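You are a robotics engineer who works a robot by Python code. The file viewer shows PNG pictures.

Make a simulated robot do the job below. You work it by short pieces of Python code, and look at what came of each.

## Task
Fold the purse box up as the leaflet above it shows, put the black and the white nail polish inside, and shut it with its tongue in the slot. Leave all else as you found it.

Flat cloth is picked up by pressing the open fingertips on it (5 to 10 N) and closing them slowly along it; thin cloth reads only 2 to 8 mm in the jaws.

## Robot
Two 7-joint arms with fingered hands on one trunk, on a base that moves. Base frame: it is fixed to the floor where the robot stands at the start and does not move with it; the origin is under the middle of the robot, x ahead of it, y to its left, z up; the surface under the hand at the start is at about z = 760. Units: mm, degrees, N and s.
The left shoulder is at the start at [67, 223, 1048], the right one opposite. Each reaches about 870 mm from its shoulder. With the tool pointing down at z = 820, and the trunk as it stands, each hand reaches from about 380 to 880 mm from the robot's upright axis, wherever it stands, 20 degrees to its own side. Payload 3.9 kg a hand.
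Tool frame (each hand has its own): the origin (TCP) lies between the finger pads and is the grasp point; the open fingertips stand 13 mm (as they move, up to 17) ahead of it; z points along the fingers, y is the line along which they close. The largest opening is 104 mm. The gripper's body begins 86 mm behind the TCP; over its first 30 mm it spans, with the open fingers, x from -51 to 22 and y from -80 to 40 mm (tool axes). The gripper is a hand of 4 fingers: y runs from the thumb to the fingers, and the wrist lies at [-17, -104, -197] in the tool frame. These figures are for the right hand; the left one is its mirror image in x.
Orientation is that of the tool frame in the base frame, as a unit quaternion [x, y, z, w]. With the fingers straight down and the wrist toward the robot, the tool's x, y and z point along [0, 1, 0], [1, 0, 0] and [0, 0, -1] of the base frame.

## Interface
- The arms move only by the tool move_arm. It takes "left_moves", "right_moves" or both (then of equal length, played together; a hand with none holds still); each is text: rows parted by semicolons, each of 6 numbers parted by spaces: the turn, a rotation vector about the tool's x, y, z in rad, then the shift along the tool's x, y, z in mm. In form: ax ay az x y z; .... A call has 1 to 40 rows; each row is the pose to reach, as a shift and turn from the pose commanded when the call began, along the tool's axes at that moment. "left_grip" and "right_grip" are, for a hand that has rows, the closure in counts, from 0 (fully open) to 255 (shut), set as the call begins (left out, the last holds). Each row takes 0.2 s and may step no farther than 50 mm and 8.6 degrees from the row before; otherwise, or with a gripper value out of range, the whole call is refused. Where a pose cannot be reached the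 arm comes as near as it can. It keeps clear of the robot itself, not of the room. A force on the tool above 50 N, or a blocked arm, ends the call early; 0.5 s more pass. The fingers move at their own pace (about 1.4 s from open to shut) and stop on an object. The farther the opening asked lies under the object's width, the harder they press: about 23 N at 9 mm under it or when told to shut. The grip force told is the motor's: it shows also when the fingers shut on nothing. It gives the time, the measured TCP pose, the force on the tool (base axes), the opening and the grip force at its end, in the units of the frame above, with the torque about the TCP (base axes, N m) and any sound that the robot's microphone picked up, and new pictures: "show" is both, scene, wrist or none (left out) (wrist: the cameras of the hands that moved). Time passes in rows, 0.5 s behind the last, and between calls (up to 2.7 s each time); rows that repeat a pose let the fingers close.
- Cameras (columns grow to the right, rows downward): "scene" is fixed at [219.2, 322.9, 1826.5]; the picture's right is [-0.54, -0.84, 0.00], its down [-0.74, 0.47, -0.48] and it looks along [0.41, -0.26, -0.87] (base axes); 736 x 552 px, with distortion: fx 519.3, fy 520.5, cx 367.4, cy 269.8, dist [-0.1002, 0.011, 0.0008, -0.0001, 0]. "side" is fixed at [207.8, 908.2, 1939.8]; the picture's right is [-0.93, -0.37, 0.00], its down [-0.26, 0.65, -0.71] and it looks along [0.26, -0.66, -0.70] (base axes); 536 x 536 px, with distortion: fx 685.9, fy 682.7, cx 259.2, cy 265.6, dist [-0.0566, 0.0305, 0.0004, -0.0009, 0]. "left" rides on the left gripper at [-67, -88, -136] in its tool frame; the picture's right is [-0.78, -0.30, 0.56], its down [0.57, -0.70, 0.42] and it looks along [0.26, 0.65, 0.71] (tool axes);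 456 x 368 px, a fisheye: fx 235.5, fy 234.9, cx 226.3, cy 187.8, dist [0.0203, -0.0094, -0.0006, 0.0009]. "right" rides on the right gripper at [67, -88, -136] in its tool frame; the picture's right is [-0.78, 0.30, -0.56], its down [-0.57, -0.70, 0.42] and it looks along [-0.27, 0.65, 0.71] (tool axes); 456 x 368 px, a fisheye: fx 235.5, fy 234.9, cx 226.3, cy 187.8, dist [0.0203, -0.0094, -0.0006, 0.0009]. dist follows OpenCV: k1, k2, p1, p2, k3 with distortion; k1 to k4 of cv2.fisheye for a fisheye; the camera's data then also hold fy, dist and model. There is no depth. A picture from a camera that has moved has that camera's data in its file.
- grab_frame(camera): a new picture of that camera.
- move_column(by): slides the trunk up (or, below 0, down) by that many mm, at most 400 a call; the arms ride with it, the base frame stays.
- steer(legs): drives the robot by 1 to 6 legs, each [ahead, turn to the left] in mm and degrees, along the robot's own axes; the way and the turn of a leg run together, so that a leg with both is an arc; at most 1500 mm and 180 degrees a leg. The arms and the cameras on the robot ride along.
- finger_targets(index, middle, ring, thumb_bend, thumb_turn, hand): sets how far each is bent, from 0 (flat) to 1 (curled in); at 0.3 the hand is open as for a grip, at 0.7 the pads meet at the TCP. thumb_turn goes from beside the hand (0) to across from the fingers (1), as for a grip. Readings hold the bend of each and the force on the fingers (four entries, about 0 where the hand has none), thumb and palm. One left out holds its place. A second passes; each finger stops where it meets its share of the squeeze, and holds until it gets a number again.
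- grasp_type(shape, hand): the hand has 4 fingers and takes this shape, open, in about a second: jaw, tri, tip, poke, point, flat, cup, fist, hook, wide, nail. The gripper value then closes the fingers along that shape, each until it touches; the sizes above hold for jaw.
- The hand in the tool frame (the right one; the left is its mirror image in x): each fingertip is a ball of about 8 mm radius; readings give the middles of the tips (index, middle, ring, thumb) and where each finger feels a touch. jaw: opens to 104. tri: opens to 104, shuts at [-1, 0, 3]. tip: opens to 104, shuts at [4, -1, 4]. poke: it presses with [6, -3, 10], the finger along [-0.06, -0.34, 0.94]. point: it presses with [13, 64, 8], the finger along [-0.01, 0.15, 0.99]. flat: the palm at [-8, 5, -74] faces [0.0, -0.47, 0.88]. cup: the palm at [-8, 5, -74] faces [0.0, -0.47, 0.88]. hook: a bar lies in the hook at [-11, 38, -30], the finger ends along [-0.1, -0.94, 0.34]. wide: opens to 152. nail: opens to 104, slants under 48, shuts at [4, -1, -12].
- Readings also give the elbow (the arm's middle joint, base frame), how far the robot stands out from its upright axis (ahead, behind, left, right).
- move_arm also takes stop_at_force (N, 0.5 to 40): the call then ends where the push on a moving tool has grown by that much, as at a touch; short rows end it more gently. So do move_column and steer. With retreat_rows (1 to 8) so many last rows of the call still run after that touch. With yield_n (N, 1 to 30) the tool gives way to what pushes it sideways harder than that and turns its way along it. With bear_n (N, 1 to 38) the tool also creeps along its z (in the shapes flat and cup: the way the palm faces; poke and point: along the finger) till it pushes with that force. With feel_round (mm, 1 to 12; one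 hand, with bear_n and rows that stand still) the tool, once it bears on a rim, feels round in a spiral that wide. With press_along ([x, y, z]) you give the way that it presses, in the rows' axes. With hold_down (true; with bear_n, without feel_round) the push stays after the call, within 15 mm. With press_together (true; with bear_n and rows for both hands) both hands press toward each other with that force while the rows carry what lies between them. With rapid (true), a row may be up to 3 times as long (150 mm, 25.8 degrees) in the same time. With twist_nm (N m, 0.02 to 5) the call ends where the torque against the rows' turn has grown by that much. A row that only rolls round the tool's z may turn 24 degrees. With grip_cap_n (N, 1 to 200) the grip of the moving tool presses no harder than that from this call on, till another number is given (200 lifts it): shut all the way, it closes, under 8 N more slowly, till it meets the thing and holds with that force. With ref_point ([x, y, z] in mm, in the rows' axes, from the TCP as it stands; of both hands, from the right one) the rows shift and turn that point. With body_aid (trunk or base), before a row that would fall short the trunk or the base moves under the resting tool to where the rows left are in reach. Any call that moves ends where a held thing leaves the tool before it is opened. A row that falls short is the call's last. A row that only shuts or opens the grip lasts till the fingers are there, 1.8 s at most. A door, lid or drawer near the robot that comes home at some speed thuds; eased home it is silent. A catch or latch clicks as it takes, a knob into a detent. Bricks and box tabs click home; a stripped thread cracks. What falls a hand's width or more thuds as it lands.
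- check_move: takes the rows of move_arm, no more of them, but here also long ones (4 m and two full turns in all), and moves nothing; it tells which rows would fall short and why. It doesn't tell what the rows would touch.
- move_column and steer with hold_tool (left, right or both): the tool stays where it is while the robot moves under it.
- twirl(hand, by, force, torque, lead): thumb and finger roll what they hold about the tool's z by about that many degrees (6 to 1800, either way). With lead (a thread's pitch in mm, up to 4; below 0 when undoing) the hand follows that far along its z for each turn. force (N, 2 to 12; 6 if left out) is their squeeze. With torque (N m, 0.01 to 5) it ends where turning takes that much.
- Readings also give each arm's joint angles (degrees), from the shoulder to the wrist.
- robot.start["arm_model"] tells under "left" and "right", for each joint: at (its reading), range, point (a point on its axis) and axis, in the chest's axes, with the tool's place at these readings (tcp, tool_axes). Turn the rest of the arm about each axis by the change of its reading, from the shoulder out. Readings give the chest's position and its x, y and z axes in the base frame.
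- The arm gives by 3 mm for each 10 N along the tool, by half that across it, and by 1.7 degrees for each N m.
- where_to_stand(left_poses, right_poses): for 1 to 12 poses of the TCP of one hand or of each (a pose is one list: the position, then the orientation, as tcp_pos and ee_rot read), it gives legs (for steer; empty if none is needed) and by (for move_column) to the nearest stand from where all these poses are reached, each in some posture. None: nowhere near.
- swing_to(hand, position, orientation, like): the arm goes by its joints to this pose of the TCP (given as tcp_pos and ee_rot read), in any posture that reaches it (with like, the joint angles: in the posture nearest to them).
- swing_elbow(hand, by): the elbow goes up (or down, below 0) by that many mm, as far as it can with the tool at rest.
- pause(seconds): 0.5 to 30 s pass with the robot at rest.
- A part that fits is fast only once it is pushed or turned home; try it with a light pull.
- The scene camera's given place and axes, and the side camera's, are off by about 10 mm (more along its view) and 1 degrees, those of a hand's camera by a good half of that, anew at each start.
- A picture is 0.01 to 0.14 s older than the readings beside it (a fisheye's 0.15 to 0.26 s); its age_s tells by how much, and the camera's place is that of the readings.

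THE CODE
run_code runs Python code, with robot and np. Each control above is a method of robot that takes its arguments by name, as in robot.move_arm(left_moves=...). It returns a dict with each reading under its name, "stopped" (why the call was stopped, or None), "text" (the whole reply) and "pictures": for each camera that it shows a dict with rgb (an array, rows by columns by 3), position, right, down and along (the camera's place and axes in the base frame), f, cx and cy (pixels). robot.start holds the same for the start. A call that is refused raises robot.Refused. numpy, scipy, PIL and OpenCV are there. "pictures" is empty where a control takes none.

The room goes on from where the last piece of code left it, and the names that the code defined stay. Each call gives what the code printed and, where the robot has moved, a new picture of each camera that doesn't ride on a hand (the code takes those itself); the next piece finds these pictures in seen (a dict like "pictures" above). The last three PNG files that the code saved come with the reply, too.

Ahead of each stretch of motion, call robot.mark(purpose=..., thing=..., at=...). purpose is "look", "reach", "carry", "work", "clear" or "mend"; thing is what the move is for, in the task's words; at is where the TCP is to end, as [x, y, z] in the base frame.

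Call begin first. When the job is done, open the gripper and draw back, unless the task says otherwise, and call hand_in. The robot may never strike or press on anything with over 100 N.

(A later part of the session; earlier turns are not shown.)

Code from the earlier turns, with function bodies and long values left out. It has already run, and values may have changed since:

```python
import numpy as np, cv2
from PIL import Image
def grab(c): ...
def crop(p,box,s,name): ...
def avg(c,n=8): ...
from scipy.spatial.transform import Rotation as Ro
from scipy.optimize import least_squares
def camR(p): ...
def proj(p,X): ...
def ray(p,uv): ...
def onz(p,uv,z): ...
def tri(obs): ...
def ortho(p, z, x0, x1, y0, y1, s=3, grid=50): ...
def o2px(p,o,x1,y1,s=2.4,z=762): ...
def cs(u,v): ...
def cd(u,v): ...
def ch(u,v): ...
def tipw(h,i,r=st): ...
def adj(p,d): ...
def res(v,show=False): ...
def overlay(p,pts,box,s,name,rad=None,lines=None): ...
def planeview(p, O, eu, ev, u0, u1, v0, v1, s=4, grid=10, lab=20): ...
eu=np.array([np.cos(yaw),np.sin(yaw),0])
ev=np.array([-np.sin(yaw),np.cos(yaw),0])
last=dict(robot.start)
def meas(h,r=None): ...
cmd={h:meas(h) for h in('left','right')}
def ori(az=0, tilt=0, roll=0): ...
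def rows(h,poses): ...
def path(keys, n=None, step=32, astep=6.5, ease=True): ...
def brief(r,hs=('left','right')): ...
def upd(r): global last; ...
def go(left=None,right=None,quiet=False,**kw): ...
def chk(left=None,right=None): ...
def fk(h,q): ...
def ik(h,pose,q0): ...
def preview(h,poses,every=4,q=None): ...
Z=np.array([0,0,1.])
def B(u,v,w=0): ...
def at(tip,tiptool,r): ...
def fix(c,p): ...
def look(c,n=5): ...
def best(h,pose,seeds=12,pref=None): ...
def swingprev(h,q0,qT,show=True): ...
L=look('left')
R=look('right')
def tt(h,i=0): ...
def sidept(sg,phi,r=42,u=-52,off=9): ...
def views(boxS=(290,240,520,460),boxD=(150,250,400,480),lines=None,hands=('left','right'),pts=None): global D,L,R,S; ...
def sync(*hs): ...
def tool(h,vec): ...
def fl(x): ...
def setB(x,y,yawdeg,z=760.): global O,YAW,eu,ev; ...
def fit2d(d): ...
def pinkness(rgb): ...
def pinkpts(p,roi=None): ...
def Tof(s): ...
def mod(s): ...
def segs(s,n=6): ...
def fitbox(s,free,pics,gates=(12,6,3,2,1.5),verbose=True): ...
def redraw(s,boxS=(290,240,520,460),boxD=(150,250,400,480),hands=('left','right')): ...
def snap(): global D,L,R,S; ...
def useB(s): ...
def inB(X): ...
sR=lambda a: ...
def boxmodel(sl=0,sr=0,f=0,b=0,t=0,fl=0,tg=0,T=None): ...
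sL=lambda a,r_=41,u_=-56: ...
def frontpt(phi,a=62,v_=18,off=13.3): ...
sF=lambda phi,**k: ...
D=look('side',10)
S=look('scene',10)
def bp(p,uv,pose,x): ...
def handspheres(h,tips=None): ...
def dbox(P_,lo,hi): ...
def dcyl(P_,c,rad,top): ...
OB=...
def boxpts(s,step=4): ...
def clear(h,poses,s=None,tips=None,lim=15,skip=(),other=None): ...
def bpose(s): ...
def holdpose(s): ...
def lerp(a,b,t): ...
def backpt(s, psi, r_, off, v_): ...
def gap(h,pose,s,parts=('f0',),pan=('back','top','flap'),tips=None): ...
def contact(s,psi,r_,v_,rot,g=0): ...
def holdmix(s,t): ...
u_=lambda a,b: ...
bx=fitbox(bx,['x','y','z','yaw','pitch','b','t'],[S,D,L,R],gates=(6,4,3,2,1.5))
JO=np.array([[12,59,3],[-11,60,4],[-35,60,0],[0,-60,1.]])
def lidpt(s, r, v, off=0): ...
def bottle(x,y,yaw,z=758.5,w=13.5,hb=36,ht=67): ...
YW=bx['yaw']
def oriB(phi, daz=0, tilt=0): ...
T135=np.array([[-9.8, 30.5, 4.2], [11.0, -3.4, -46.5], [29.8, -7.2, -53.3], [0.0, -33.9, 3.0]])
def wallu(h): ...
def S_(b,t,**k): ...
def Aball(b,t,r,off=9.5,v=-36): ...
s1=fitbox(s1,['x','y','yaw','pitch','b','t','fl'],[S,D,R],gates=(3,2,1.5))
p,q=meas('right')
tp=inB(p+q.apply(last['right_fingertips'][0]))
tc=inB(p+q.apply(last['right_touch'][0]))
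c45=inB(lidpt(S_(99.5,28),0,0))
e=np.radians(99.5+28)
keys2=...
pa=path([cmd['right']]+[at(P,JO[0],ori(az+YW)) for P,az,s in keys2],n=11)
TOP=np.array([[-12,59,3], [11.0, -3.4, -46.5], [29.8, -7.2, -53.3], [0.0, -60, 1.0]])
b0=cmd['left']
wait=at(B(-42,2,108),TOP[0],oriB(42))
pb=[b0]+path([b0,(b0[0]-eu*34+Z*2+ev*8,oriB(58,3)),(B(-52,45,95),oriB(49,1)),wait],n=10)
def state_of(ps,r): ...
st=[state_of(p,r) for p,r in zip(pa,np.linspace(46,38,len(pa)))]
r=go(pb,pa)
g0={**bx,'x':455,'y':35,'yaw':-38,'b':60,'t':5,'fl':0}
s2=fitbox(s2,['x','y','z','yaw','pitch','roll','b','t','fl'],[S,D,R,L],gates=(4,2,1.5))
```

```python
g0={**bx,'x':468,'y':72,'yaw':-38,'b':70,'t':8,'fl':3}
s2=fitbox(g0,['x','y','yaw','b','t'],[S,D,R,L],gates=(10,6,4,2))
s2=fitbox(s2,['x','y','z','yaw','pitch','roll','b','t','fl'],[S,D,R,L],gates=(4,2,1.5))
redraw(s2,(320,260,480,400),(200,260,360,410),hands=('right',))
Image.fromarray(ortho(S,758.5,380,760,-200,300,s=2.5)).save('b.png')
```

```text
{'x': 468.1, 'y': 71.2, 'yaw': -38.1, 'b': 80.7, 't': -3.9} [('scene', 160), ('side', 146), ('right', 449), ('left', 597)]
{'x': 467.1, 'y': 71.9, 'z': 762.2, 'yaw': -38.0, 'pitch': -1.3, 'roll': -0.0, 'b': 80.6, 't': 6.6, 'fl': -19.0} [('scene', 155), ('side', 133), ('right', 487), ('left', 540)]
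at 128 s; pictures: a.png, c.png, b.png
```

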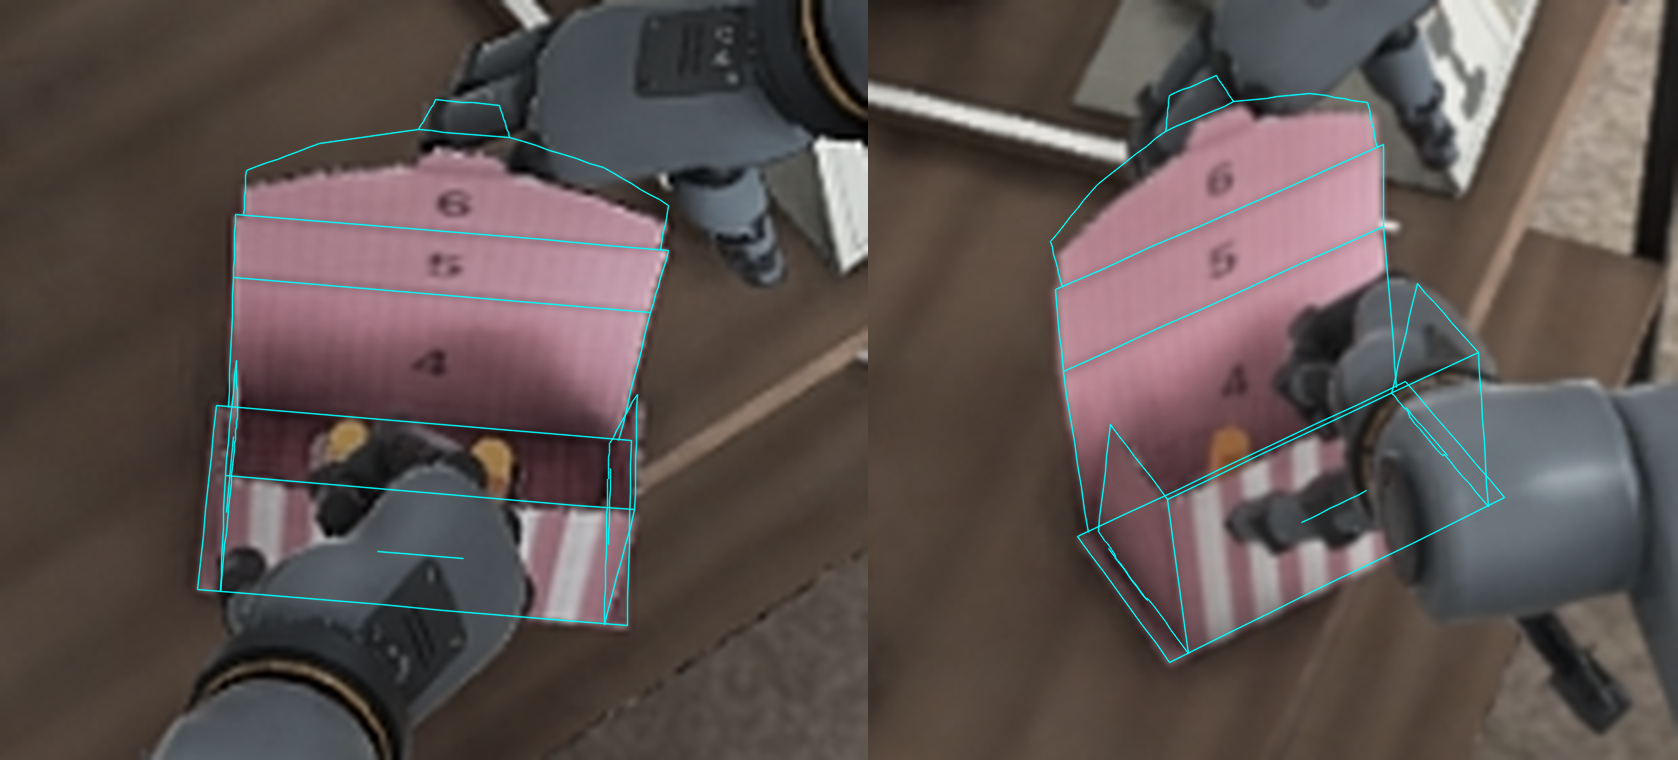

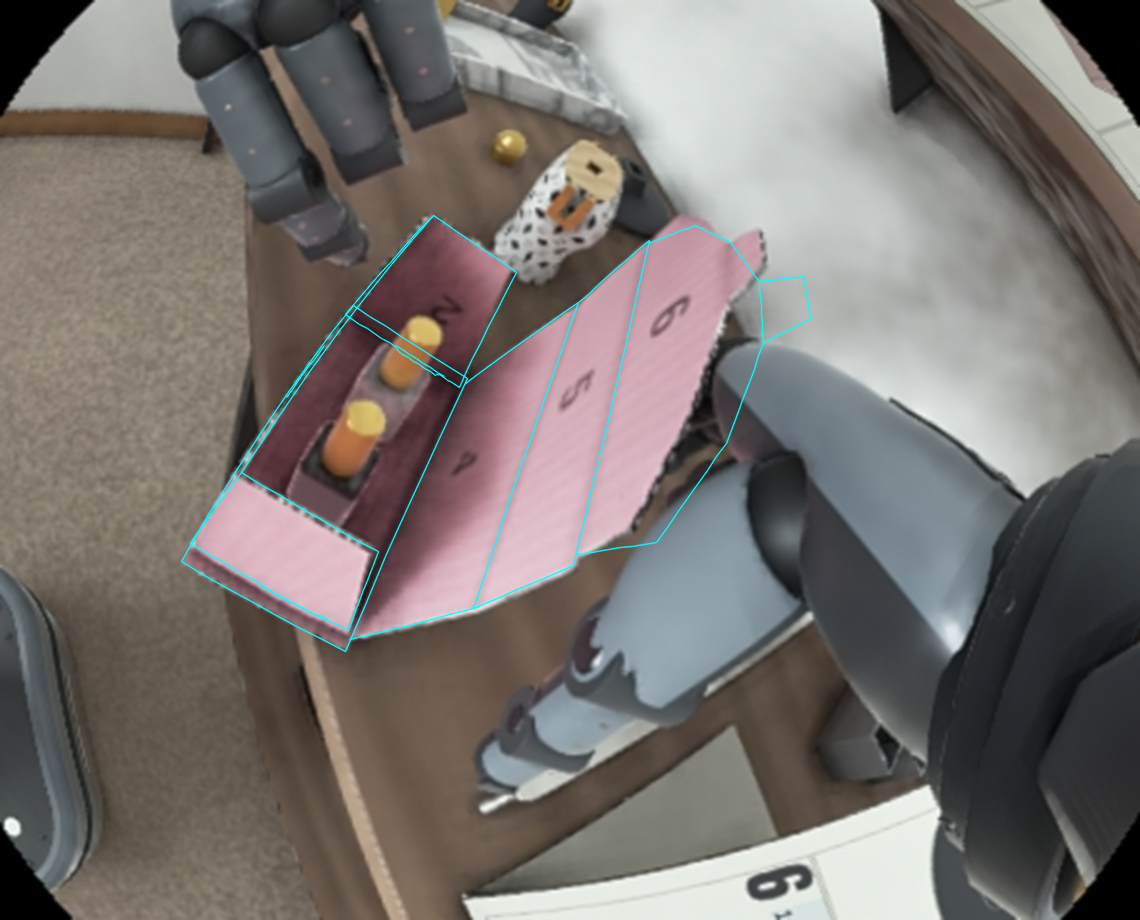

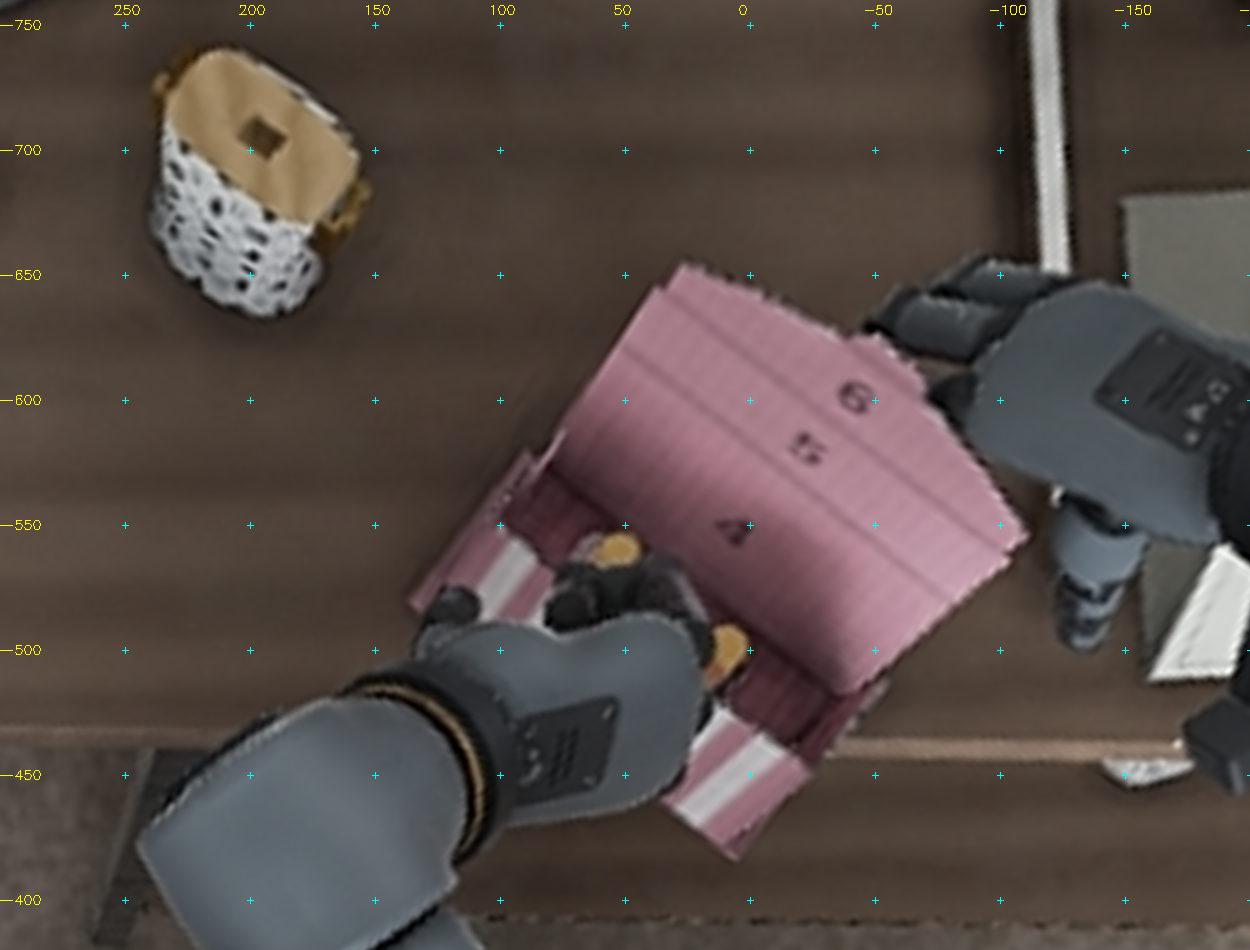

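```python
s2=fitbox({**s2,'z':761,'pitch':0,'roll':0,'t':5,'fl':8},['x','y','yaw','b','t','fl'],[S,D,R,L],gates=(5,3,2,1.5))
bx=dict(s2); useB(bx); YW=bx['yaw']
del OB['white'],OB['black']
def oriB(phi,daz=0,tilt=0,yaw=None):
    yaw=YW if yaw is None else yaw
    return Ro.from_euler('z',yaw+daz,degrees=True)*Ro.from_euler('y',-phi,degrees=True)*ori(-90,tilt)
def bracepose(s,gap=0,phi=88,v=-56,h=60):
    T=Tof(s); return at(T(wallu(h)-8.5-gap,v,h),T135[0],oriB(phi,0,0,s['yaw']))
bp=bracepose(bx,5)
print([np.round(inB(bp[0]+bp[1].apply(t)),1) for t in T135], 'thumb gap',wallu(70)-8.5-inB(bp[0]+bp[1].apply(T135[3]))[0])
b0=cmd['left']
pb=path([b0,at(B(-26,-18,96),T135[0],oriB(58,0,0,-20)),at(B(-24,-48,70),T135[0],oriB(80,0,0,-34)),bp],step=25)
print(len(pb)); clear('left',pb,bx,tips=T135,lim=30,other=('right',[cmd['right']],JO)); chk(left=pb); q=preview('left',pb)
ctr=B(30,110,0)
def turned(s,a):
    Rz=Ro.from_euler('z',a,degrees=True); o=ctr+Rz.apply(np.array([s['x'],s['y'],761])-ctr); return {**s,'x':o[0],'y':o[1],'yaw':s['yaw']+a}
pp=[bracepose(turned(bx,a)) for a in np.linspace(0,30,11)]
q=preview('left',pp,q=q); print(turned(bx,30)); clear('left',pp,None,tips=T135,lim=40)
pa=path([cmd['right'],(np.array([575,-48,875.]),ori(44,0)),(np.array([625,-48,903.]),ori(39,3)),(np.array([655,-45,925.]),ori(33,6))],step=22)
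for b_ in (57,68,80): clear('right',pa,{**bx,'b':b_},tips=JO,lim=25)
for b_ in (57,68,80): clear('right',[pa[-1]]*7,[{**turned(bx,a),'b':b_} for a in np.linspace(0,30,7)],tips=JO,lim=25)
redraw(bx,(320,260,480,400),(200,260,360,410),hands=('right',))
```

```text
{'x': 467.8, 'y': 71.7, 'yaw': -38.3, 'b': 79.8, 't': 5.3, 'fl': 4.9} [('scene', 189), ('side', 153), ('right', 507), ('left', 551)]
[array([ -4.2, -56. ,  60. ]), array([-54.1, -22.1,  82.6]), array([-60.3, -18.3, 101.6]), array([-5. ,  8.4, 69.8])] thumb gap 7.494816725628573
12
left clear: [(4.4, 'front', 'f0', 11), (6.8, 'front', 'thumb', 11), (13.2, 'sideR', 'f0', 11)]
every row is in reach
left fingertips at the last pose, as now bent (base frame): [[429.0, 29.0, 821.0], [412.0, 88.0, 844.0], [408.0, 95.0, 863.0], [468.0, 80.0, 831.0]]
0 [  0.  56. -32. 137.  43. -41. -55.] err 0.0 elb [  97.  455. 1013.] wr [ 361.  224. 1032.]
4 [ -1.  71. -38. 138.  58. -17. -81.] err 0.0 elb [  90.  490. 1073.] wr [336. 253. 988.]
8 [ 26.  76. -82. 123.  37.  27. -80.] err 0.0 elb [ 162.  489. 1107.] wr [334. 269. 895.]
11 [ 30.  67. -86. 111.  31.  38. -80.] err 0.0 elb [ 186.  470. 1077.] wr [357. 260. 855.]
0 [ 30.  67. -86. 111.  31.  38. -79.] err 0.0 elb [ 188.  468. 1075.] wr [361. 257. 855.]
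4 [ 15.  59. -70. 116.  43.  23. -96.] err 0.0 elb [ 149.  453. 1025.] wr [341. 213. 855.]
8 [  -2.   40.  -50.  116.   44.    7. -110.] err 0.0 elb [ 78. 392. 950.] wr [330. 166. 855.]
10 [  -9.   28.  -43.  114.   39.    0. -114.] err 0.0 elb [ 46. 339. 921.] wr [329. 142. 855.]
{'x': np.float64(513.9654368983628), 'y': np.float64(34.91249871816878), 'z': 761, 'yaw': -8.29170547170822, 'sl': np.float64(90.0), 'sr': np.float64(90.0), 'f': np.float64(99.3), 'b': 79.84994729247492, 't': 5.27045793666332, 'fl': 4.851918362211471, 'tg': np.float64(0.0), 'pitch': 0, 'roll': 0}
left clear: []
right clear: [(-10.2, 'flap', 'f1', 2), (-10.0, 'flap', 'f0', 3), (-9.4, 'flap', 'f2', 0), (-9.4, 'top', 'f1', 0), (-9.0, 'tongue', 'f1', 2), (-8.9, 'top', 'f0', 2), (-8.4, 'tongue', 'f2', 1), (-3.9, 'flap', 'thumb', 3), (-3.1, 'tongue', 'palm', 1), (-1.6, 'top', 'thumb', 3), (-0.5, 'tongue', 'f0', 3), (4.7, 'flap', 'palm', 0), (5.7, 'top', 'f2', 0), (12.9, 'back', 'f0', 0), (15.3, 'back', 'f1', 0), (24.5, 'tongue', 'thumb', 7)]
right clear: [(-10.9, 'tongue', 'palm', 2), (-10.3, 'flap', 'f0', 1), (-10.0, 'top', 'f0', 0), (-9.0, 'tongue', 'f0', 2), (-8.1, 'flap', 'palm', 0), (-7.1, 'flap', 'f1', 0), (-6.2, 'tongue', 'f1', 0), (3.7, 'flap', 'thumb', 2), (5.3, 'back', 'f0', 0), (5.7, 'top', 'f1', 0), (9.9, 'top', 'thumb', 2), (16.6, 'flap', 'f2', 0), (17.7, 'tongue', 'f2', 0), (22.7, 'back', 'f1', 0)]
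right clear: [(4.1, 'flap', 'palm', 0), (5.8, 'flap', 'f0', 0), (7.9, 'tongue', 'palm', 0), (8.9, 'tongue', 'f0', 0), (9.0, 'top', 'f0', 0), (15.9, 'flap', 'thumb', 0), (16.7, 'back', 'f0', 0), (21.7, 'top', 'thumb', 0)]
right clear: [(3.3, 'tongue', 'f0', 6), (4.8, 'flap', 'thumb', 2), (12.3, 'flap', 'f0', 6), (24.8, 'tongue', 'thumb', 0)]
right clear: [(5.6, 'flap', 'thumb', 4), (20.1, 'top', 'thumb', 5)]
right clear: [(15.0, 'flap', 'thumb', 6), (20.1, 'top', 'thumb', 6)]
at 128 s; pictures: scene, side, a.png, c.png
```

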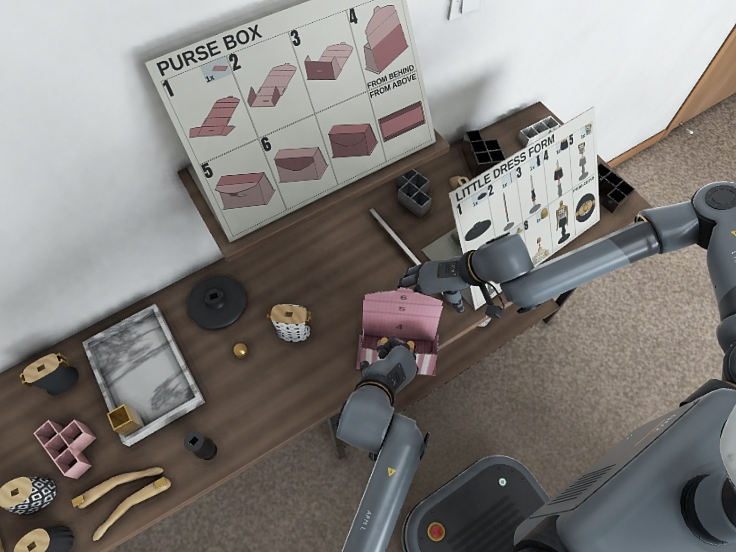

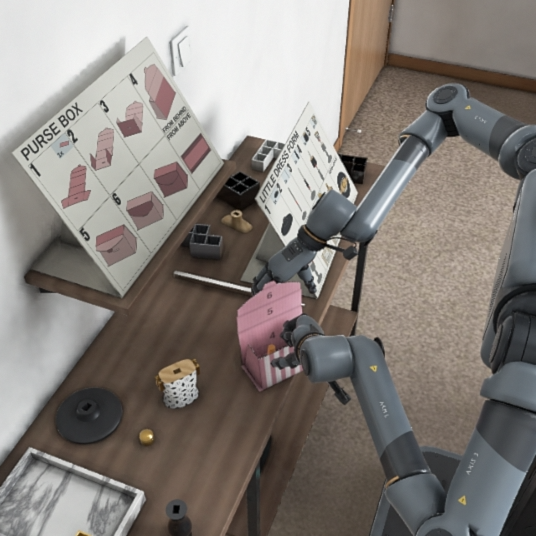

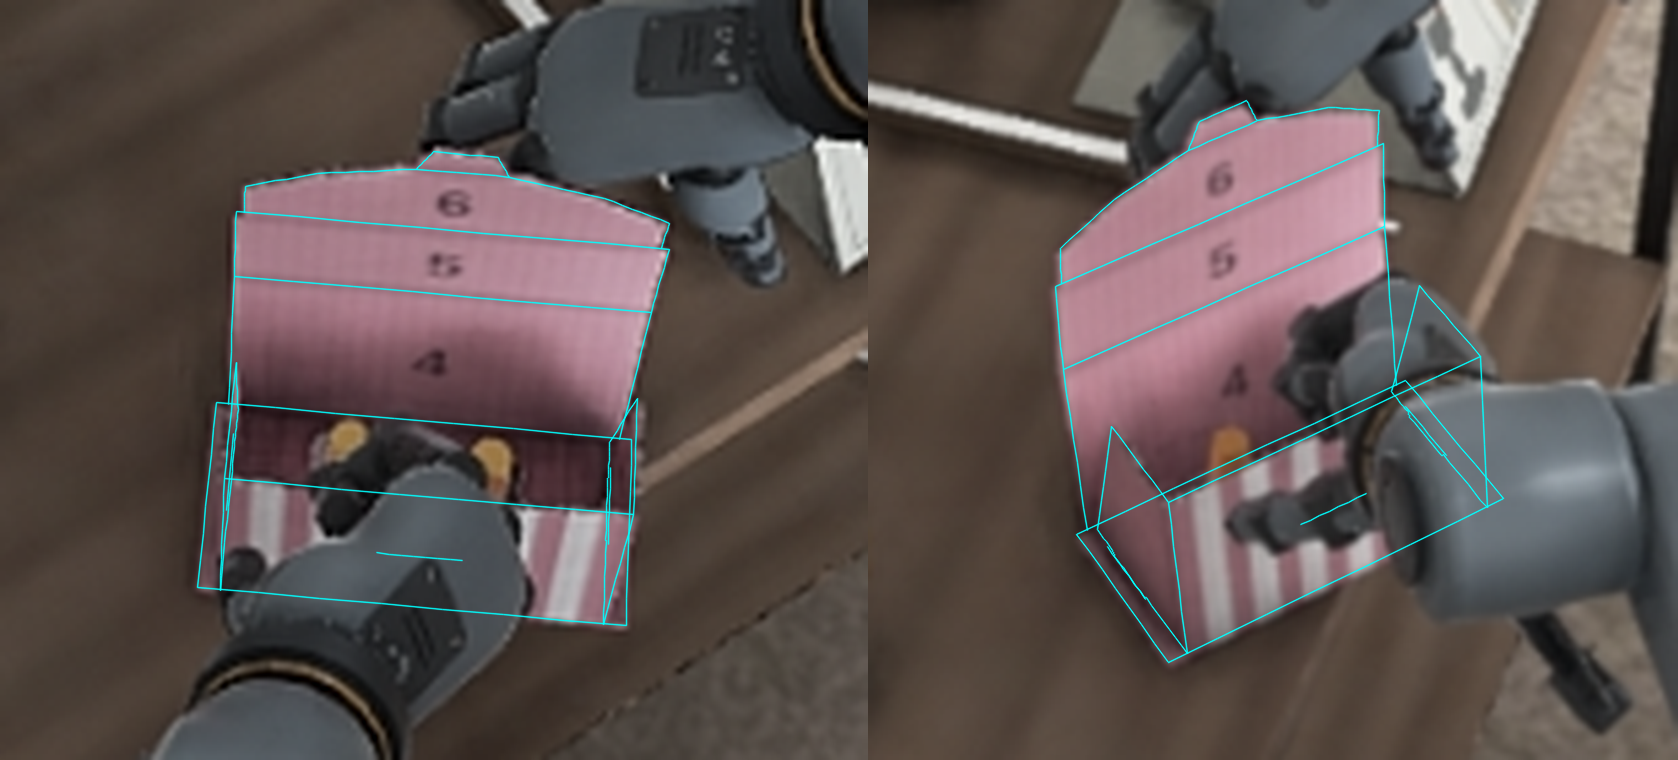

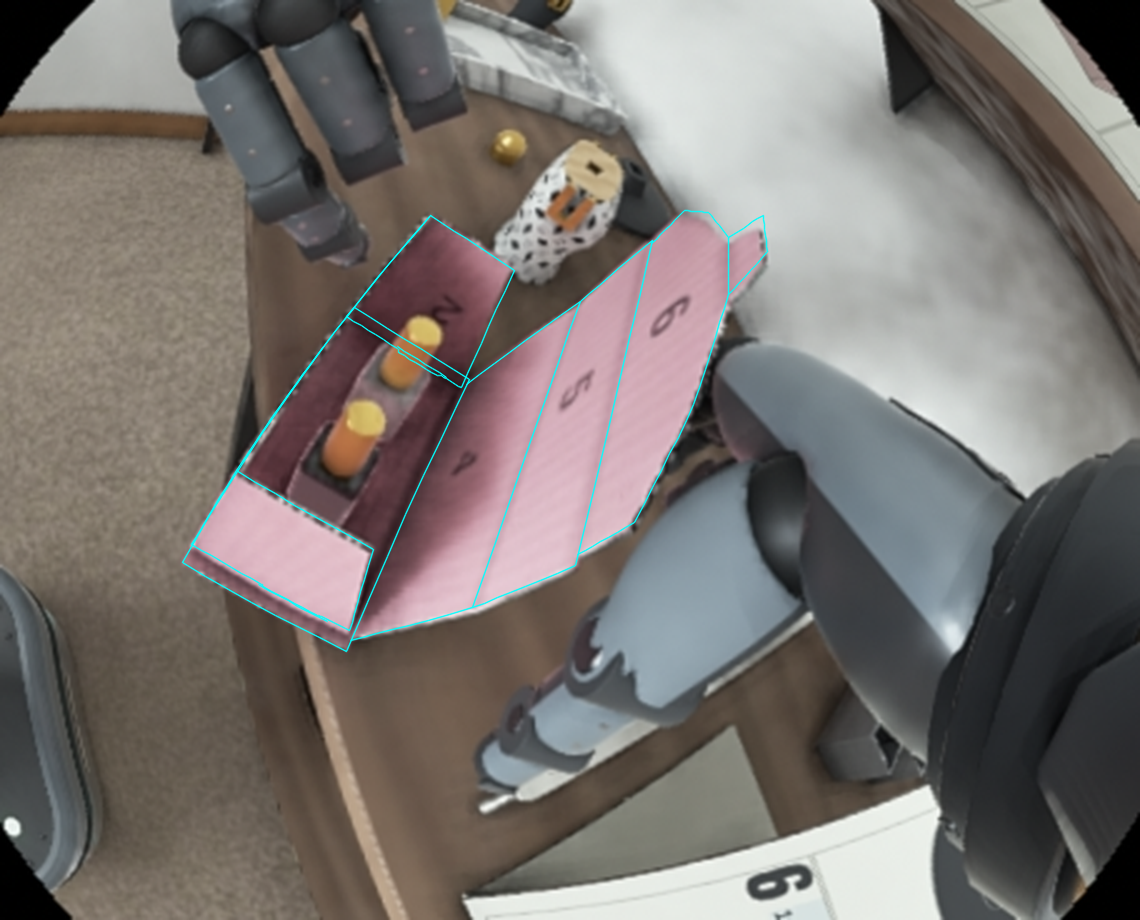

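```python
def bracepose(s,gap=0,phi=88,v=-56,h=60):
    T=Tof(s); return at(T(wallu(h)-8.5-gap,v,h),T135[0],oriB(phi,-2.2,0,s['yaw']))
bp=bracepose(bx,6)
pb=path([b0,at(B(-26,-18,96),T135[0],oriB(58,0,0,-21)),at(B(-24,-48,70),T135[0],oriB(80,0,0,-36)),bp],step=25)
pa=path([cmd['right'],(np.array([580,-48,872.]),ori(44,0)),(np.array([632,-48,900.]),ori(39,3)),(np.array([660,-48,936.]),ori(33,7))],n=10)
pa=[cmd['right']]*(len(pb)-8)+pa
clear('right',pa,None,tips=JO,lim=40); clear('left',pb,bx,tips=T135,lim=20)
robot.mark(purpose='mend',thing='purse box',at=[float(x) for x in bp[0]])
r=go(pb,pa)
snap()
s3=fitbox({**bx,'b':60},['x','y','yaw','b','t','fl'],[S,D,R],gates=(12,6,3,2,1.5))
redraw(s3,(320,240,480,400),(200,250,360,410))
```

```text
right clear: [(23.6, 'shelf', 'palm', 13), (27.2, 'shelf', 'f2', 13), (30.3, 'shelf', 'f1', 13), (37.0, 'stand', 'ring', 10), (39.7, 'stand', 'palm', 11), (40.0, 'shelf', 'f0', 13)]
left clear: [(5.3, 'front', 'thumb', 11), (5.4, 'front', 'f0', 11), (13.8, 'sideR', 'f0', 11)]
t 131.3 stopped: None
left p [445.   55.6 831.4] dp [-0.92 -1.04  0.46] dang 0.4 F [-0.2, 0.1, -1.0] ff [0.0, 0.1, 0.1, 0.0, 0.1, 0.0] w 48.4 J [-14.8, 18.1, -7.8, 112.8, 101.8, -68.4, -172.2]
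right p [663.2 -50.2 937.6] dp [ 3.2 -2.2  1.6] dang 0.2 F [0.1, -0.6, -0.6] ff [0.0, 0.1, 0.0, 0.0, 0.0, 0.1] w 104.0 J [72.7, 54.8, -81.7, 100.2, 53.5, -38.5, 45.6]
{"left joints allow a turn about the tool's z of": [0.0, -220.0], "right joints allow a turn about the tool's z of": [150.0, -20.0]}
{'x': 468.5, 'y': 72.1, 'yaw': -38.6, 'b': 62.2, 't': 11.6, 'fl': 22.3} [('scene', 183), ('side', 198), ('right', 257)]
at 131 s; pictures: scene, side, a.png, b.png, c.png
```

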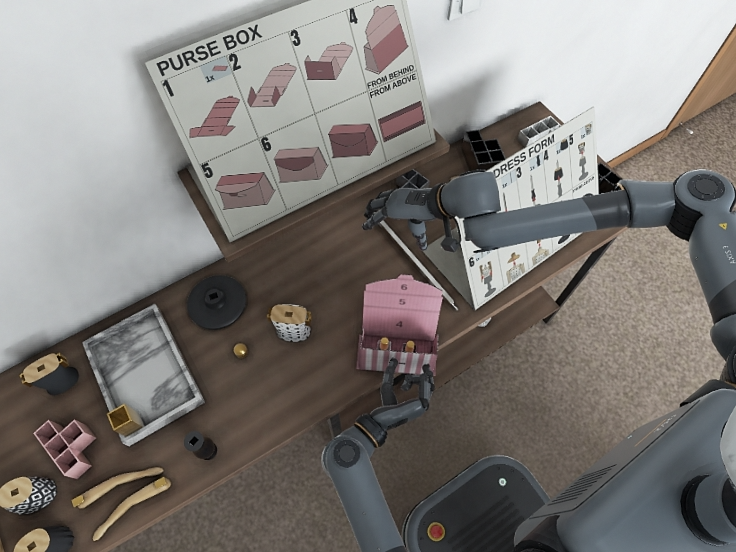

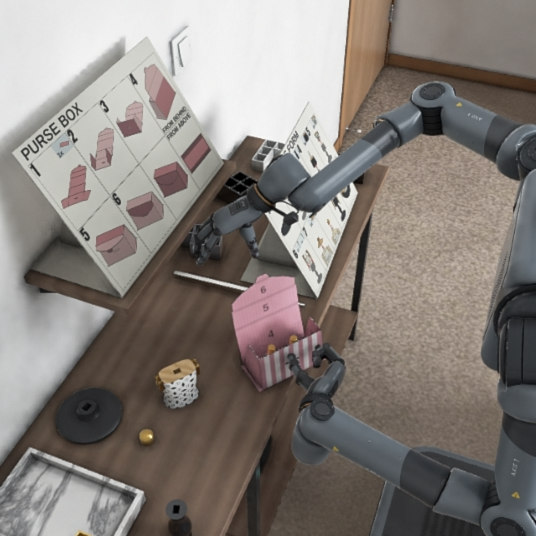

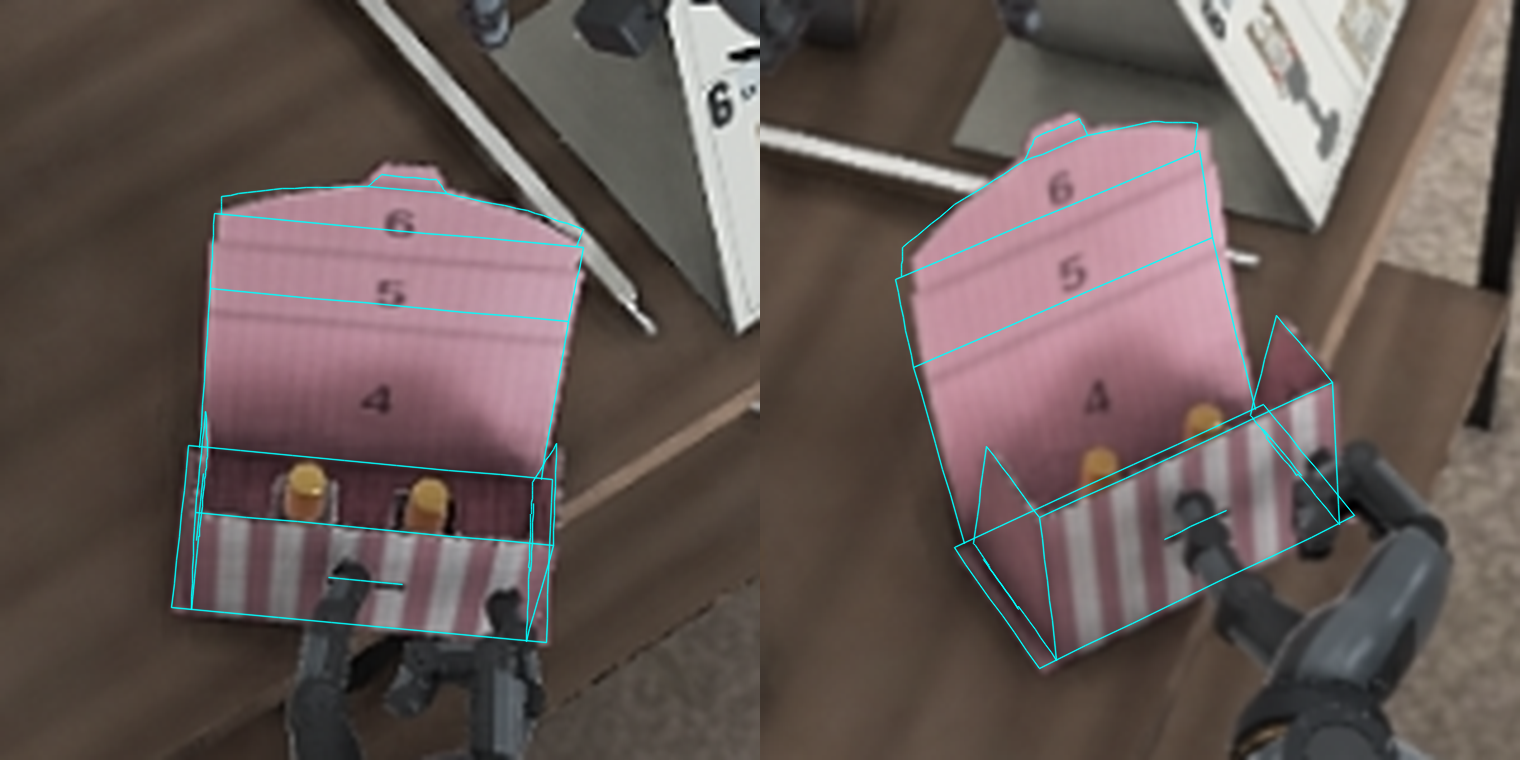

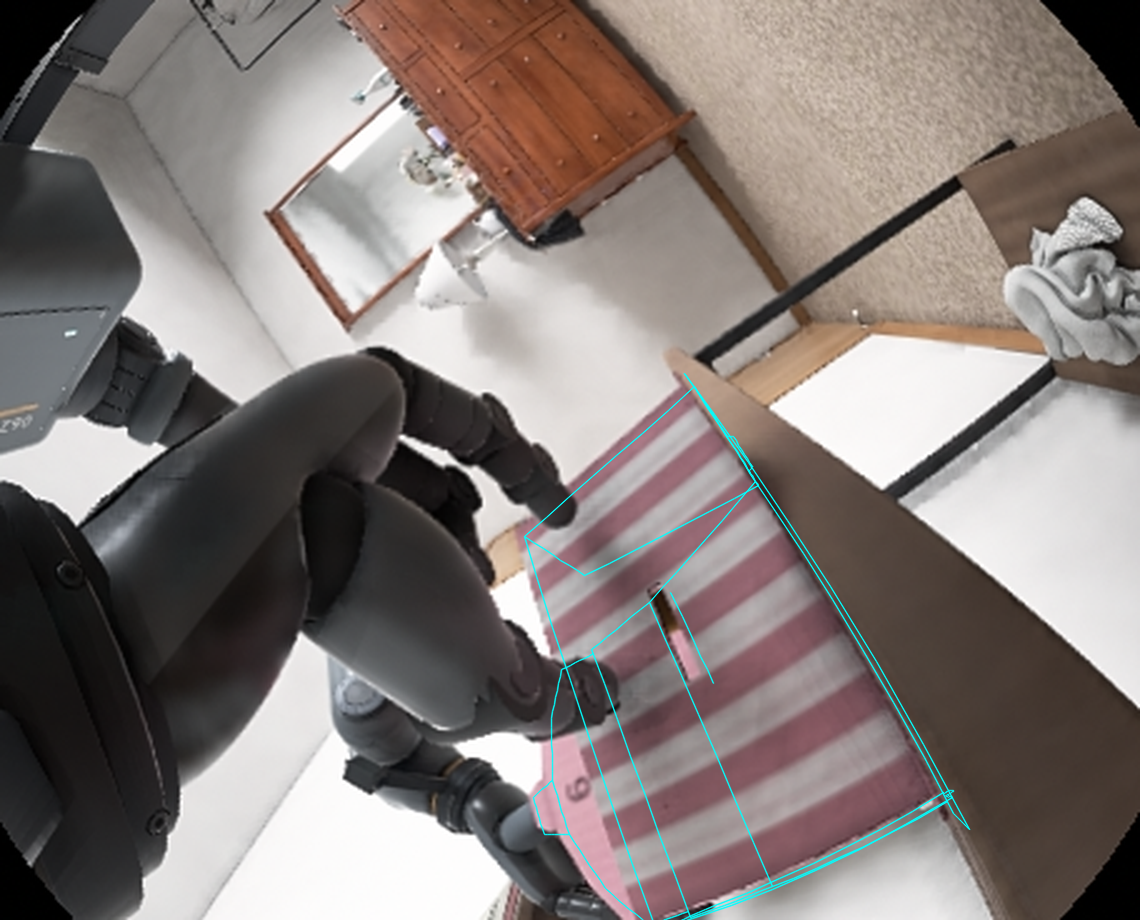

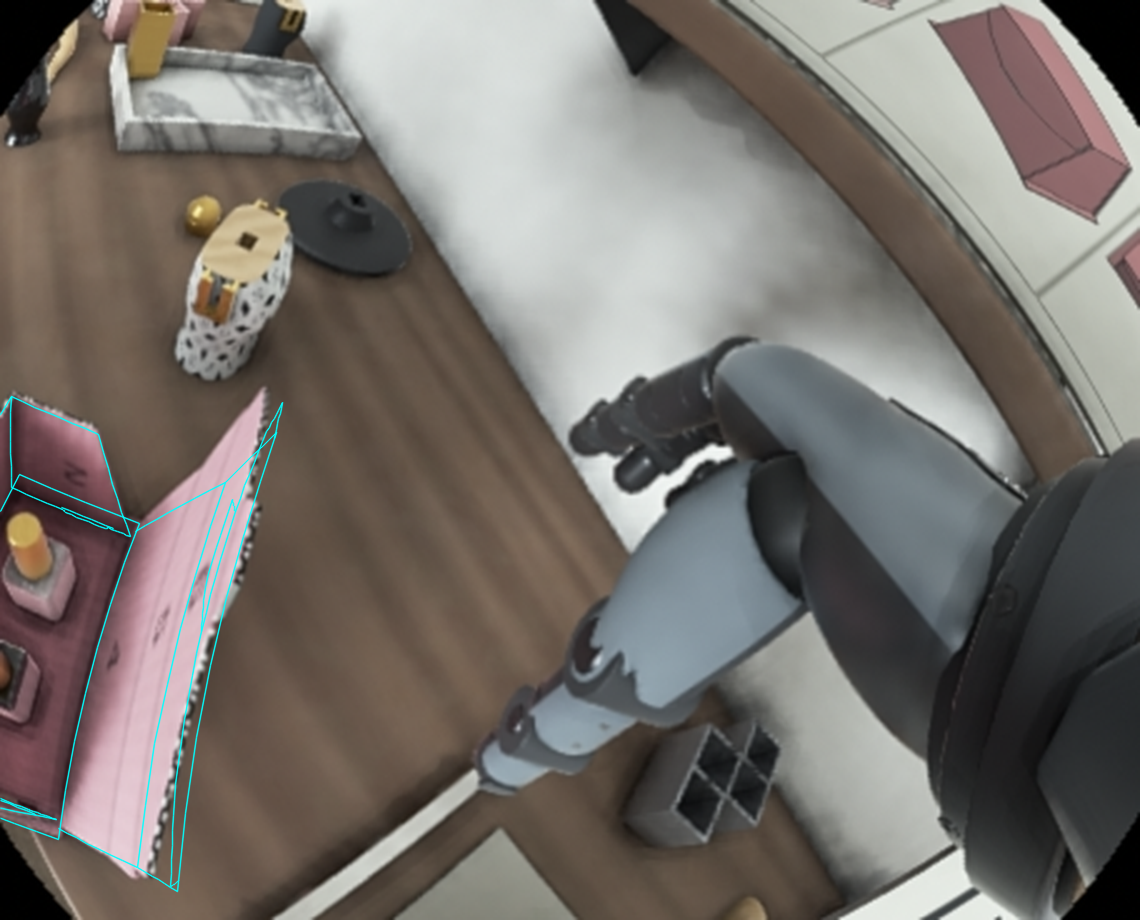

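```python
s3=fitbox({**bx,'b':72,'t':4,'fl':3},['x','y','yaw','b','t','fl'],[S,D,R],gates=(4,3,2,1.5))
bx=dict(s3); useB(bx); YW=bx['yaw']
print(last['left_elbow'],[np.round(inB(meas('left')[0]+meas('left')[1].apply(t)),1) for t in last['left_fingertips']])
ctr=B(30,110,0)
aa=np.arange(1,15)/14; aa=30*(aa-0.4*np.sin(2*np.pi*aa)/(2*np.pi))
pp=[bracepose(bx,2.5),bracepose(bx,0)]+[bracepose(turned(bx,a)) for a in aa]
chk(left=pp); q=preview('left',pp); clear('left',pp,None,tips=T135,lim=40)
clear('right',[cmd['right']]*7,[turned(bx,a) for a in np.linspace(0,30,7)],tips=JO,lim=40)
redraw(bx,(320,240,480,400),(200,250,360,410),hands=('right',))
```

```text
{'x': 465.7, 'y': 74.8, 'yaw': -38.7, 'b': 67.5, 't': 13.3, 'fl': -6.6} [('scene', 206), ('side', 284), ('right', 399)]
[20.6, 308.2, 910.8] [array([ -0.4, -58.4,  60. ]), array([-49.5, -22.5,  83.3]), array([-56.5, -19.1, 102.6]), array([-0.5,  4.8, 70.9])]
every row is in reach
left fingertips at the last pose, as now bent (base frame): [[504.0, -19.0, 821.0], [461.0, 25.0, 844.0], [455.0, 29.0, 863.0], [515.0, 44.0, 831.0]]
0 [ -15.   15.   -6.  112.  100.  -71. -172.] err 0.0 elb [ 19. 296. 909.] wr [367. 265. 855.]
4 [ -16.   13.   -8.  114.   97.  -66. -171.] err 0.0 elb [ 12. 283. 908.] wr [359. 248. 855.]
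8 [ -19.    8.  -12.  116.   88.  -55. -170.] err 0.0 elb [ -3. 254. 906.] wr [344. 210. 855.]
12 [ -21.    2.  -16.  117.   78.  -44. -168.] err 0.0 elb [-11. 220. 907.] wr [335. 170. 855.]
15 [ -22.   -1.  -18.  116.   73.  -39. -167.] err 0.0 elb [-12. 203. 907.] wr [333. 152. 855.]
left clear: []
right clear: [(16.0, 'flap', 'thumb', 5), (23.6, 'shelf', 'palm', 0), (27.2, 'shelf', 'f2', 0), (30.3, 'shelf', 'f1', 6), (31.9, 'top', 'thumb', 5), (40.0, 'shelf', 'f0', 6)]
at 131 s; pictures: scene, side, a.png, c.png
```

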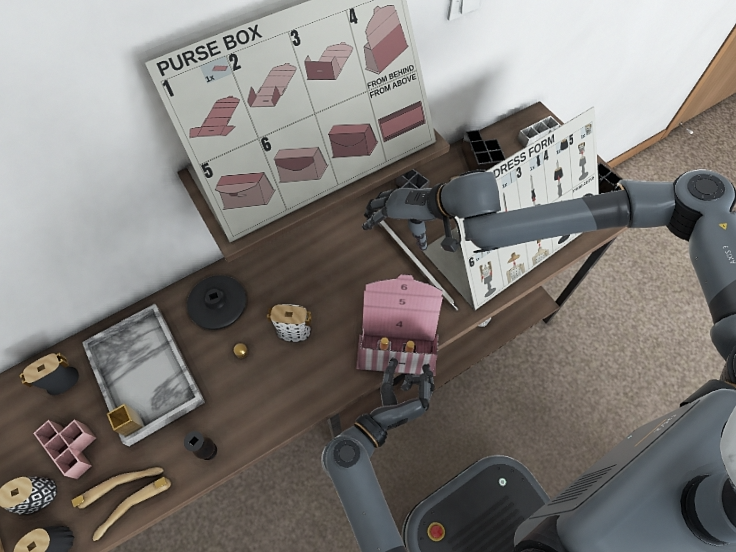

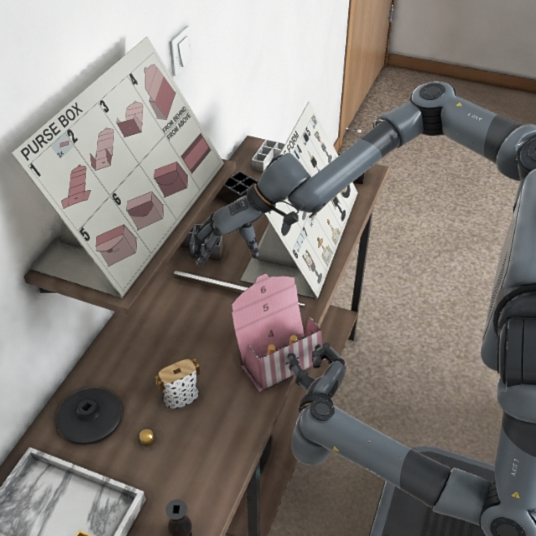

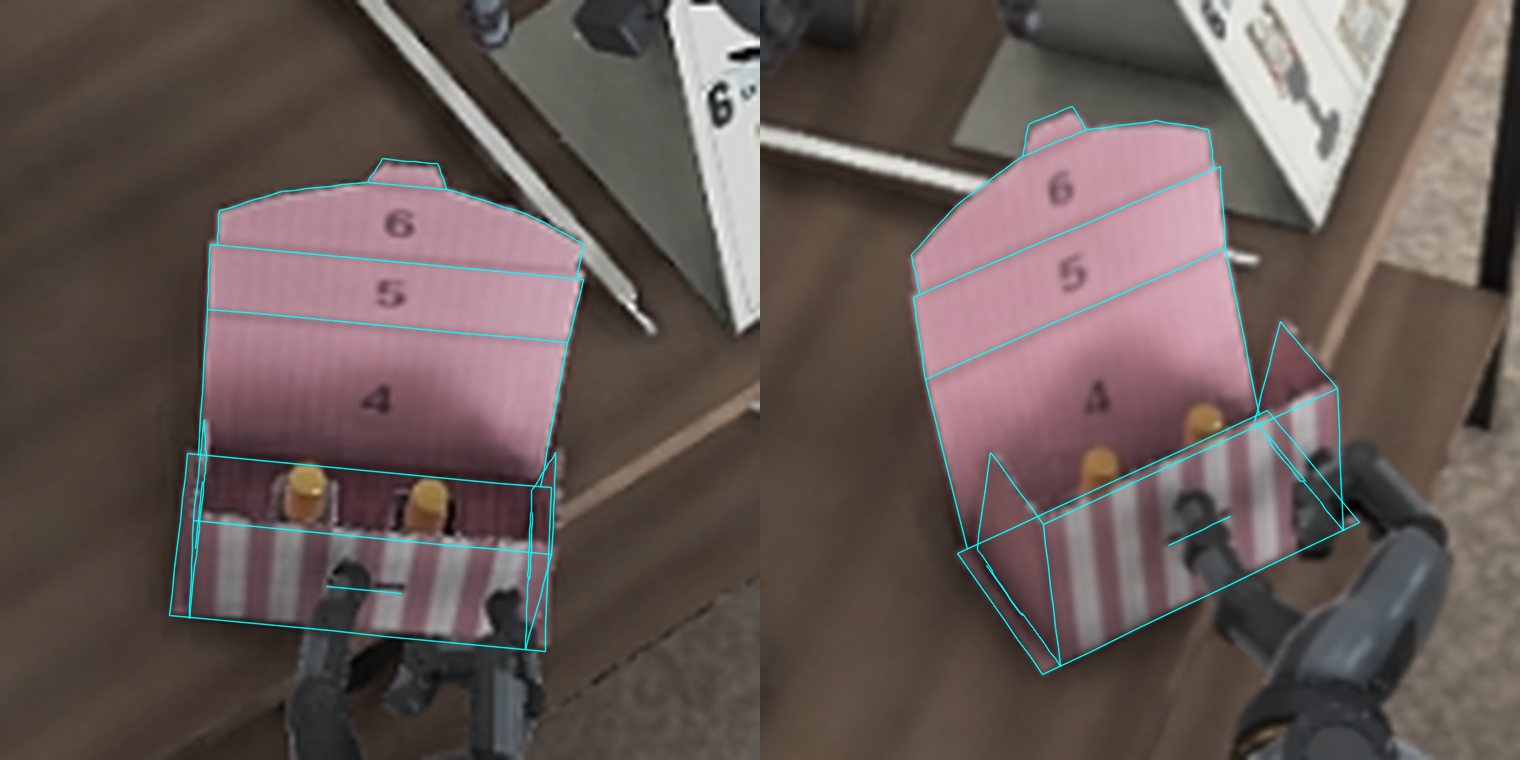

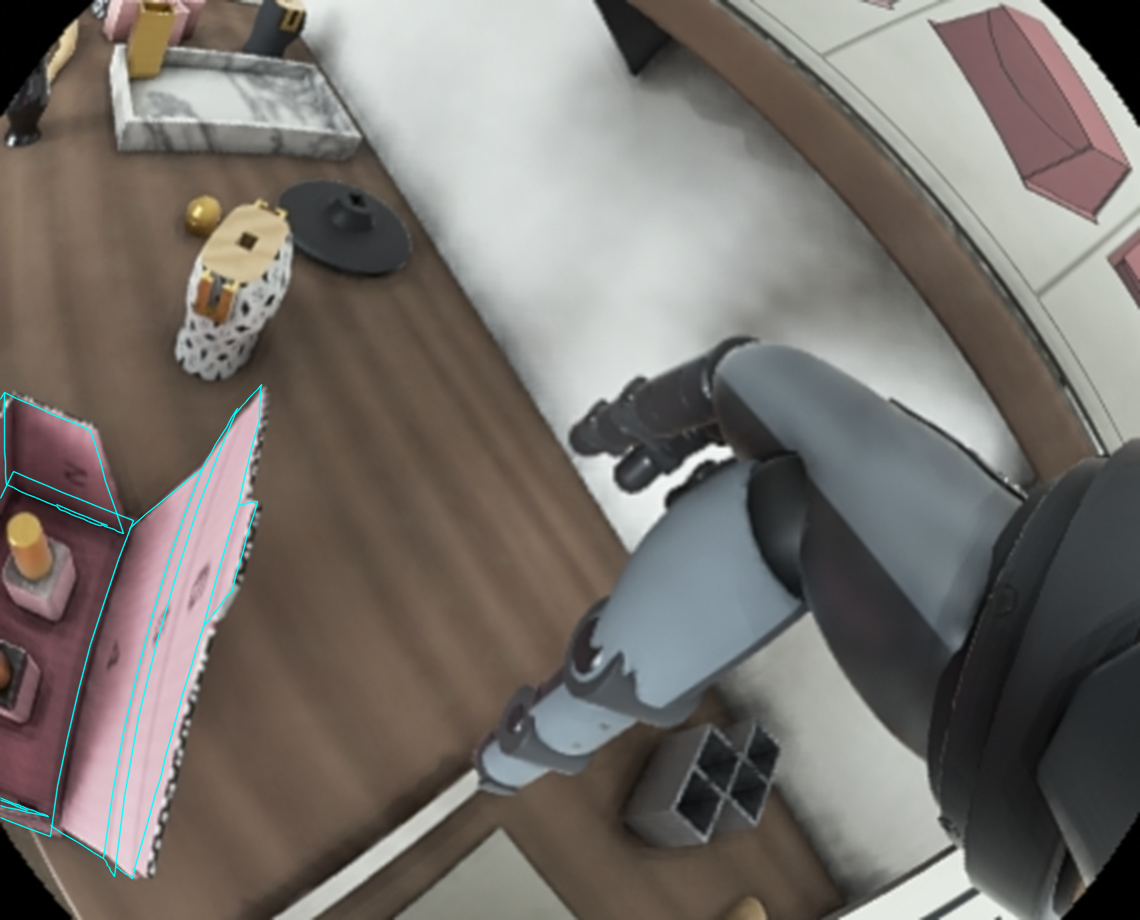

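```python
bx.update(x=467.8,y=71.7,yaw=-38.3,b=70,t=5,fl=3); useB(bx); YW=bx['yaw']; ctr=B(30,110,0)
pp=[bracepose(bx,3.5),bracepose(bx,0.5)]+[bracepose(turned(bx,a)) for a in aa]
robot.mark(purpose='mend',thing='purse box',at=[float(x) for x in pp[-1][0]])
r=go(pp)
snap()
s4=fitbox(turned(bx,30),['x','y','yaw','b'],[S,D,R],gates=(10,6,3,2,1.5))
s4=fitbox(s4,['x','y','yaw','b','t','fl'],[S,D,R],gates=(2,1.5))
redraw(s4,(310,240,470,400),(190,250,350,410))
```

```text
t 134.9 stopped: None
left p [507.7   7.9 830.5] dp [-0.75 -2.17 -0.44] dang 0.5 F [0.6, -0.1, 0.5] ff [0.2, 0.0, 0.1, 0.0, 0.0, 0.0] w 49.3 J [-16.5, 12.1, -25.8, 116.0, 76.9, -25.3, -160.3]
{"left joints allow a turn about the tool's z of": [230.0, -10.0]}
{'x': 516.2, 'y': 25.1, 'yaw': -10.4, 'b': 69.5} [('scene', 185), ('side', 303), ('right', 603)]
{'x': 515.9, 'y': 25.0, 'yaw': -10.3, 'b': 68.3, 't': 7.5, 'fl': 3.3} [('scene', 185), ('side', 304), ('right', 634)]
at 135 s; pictures: scene, side, a.png, b.png, c.png
```

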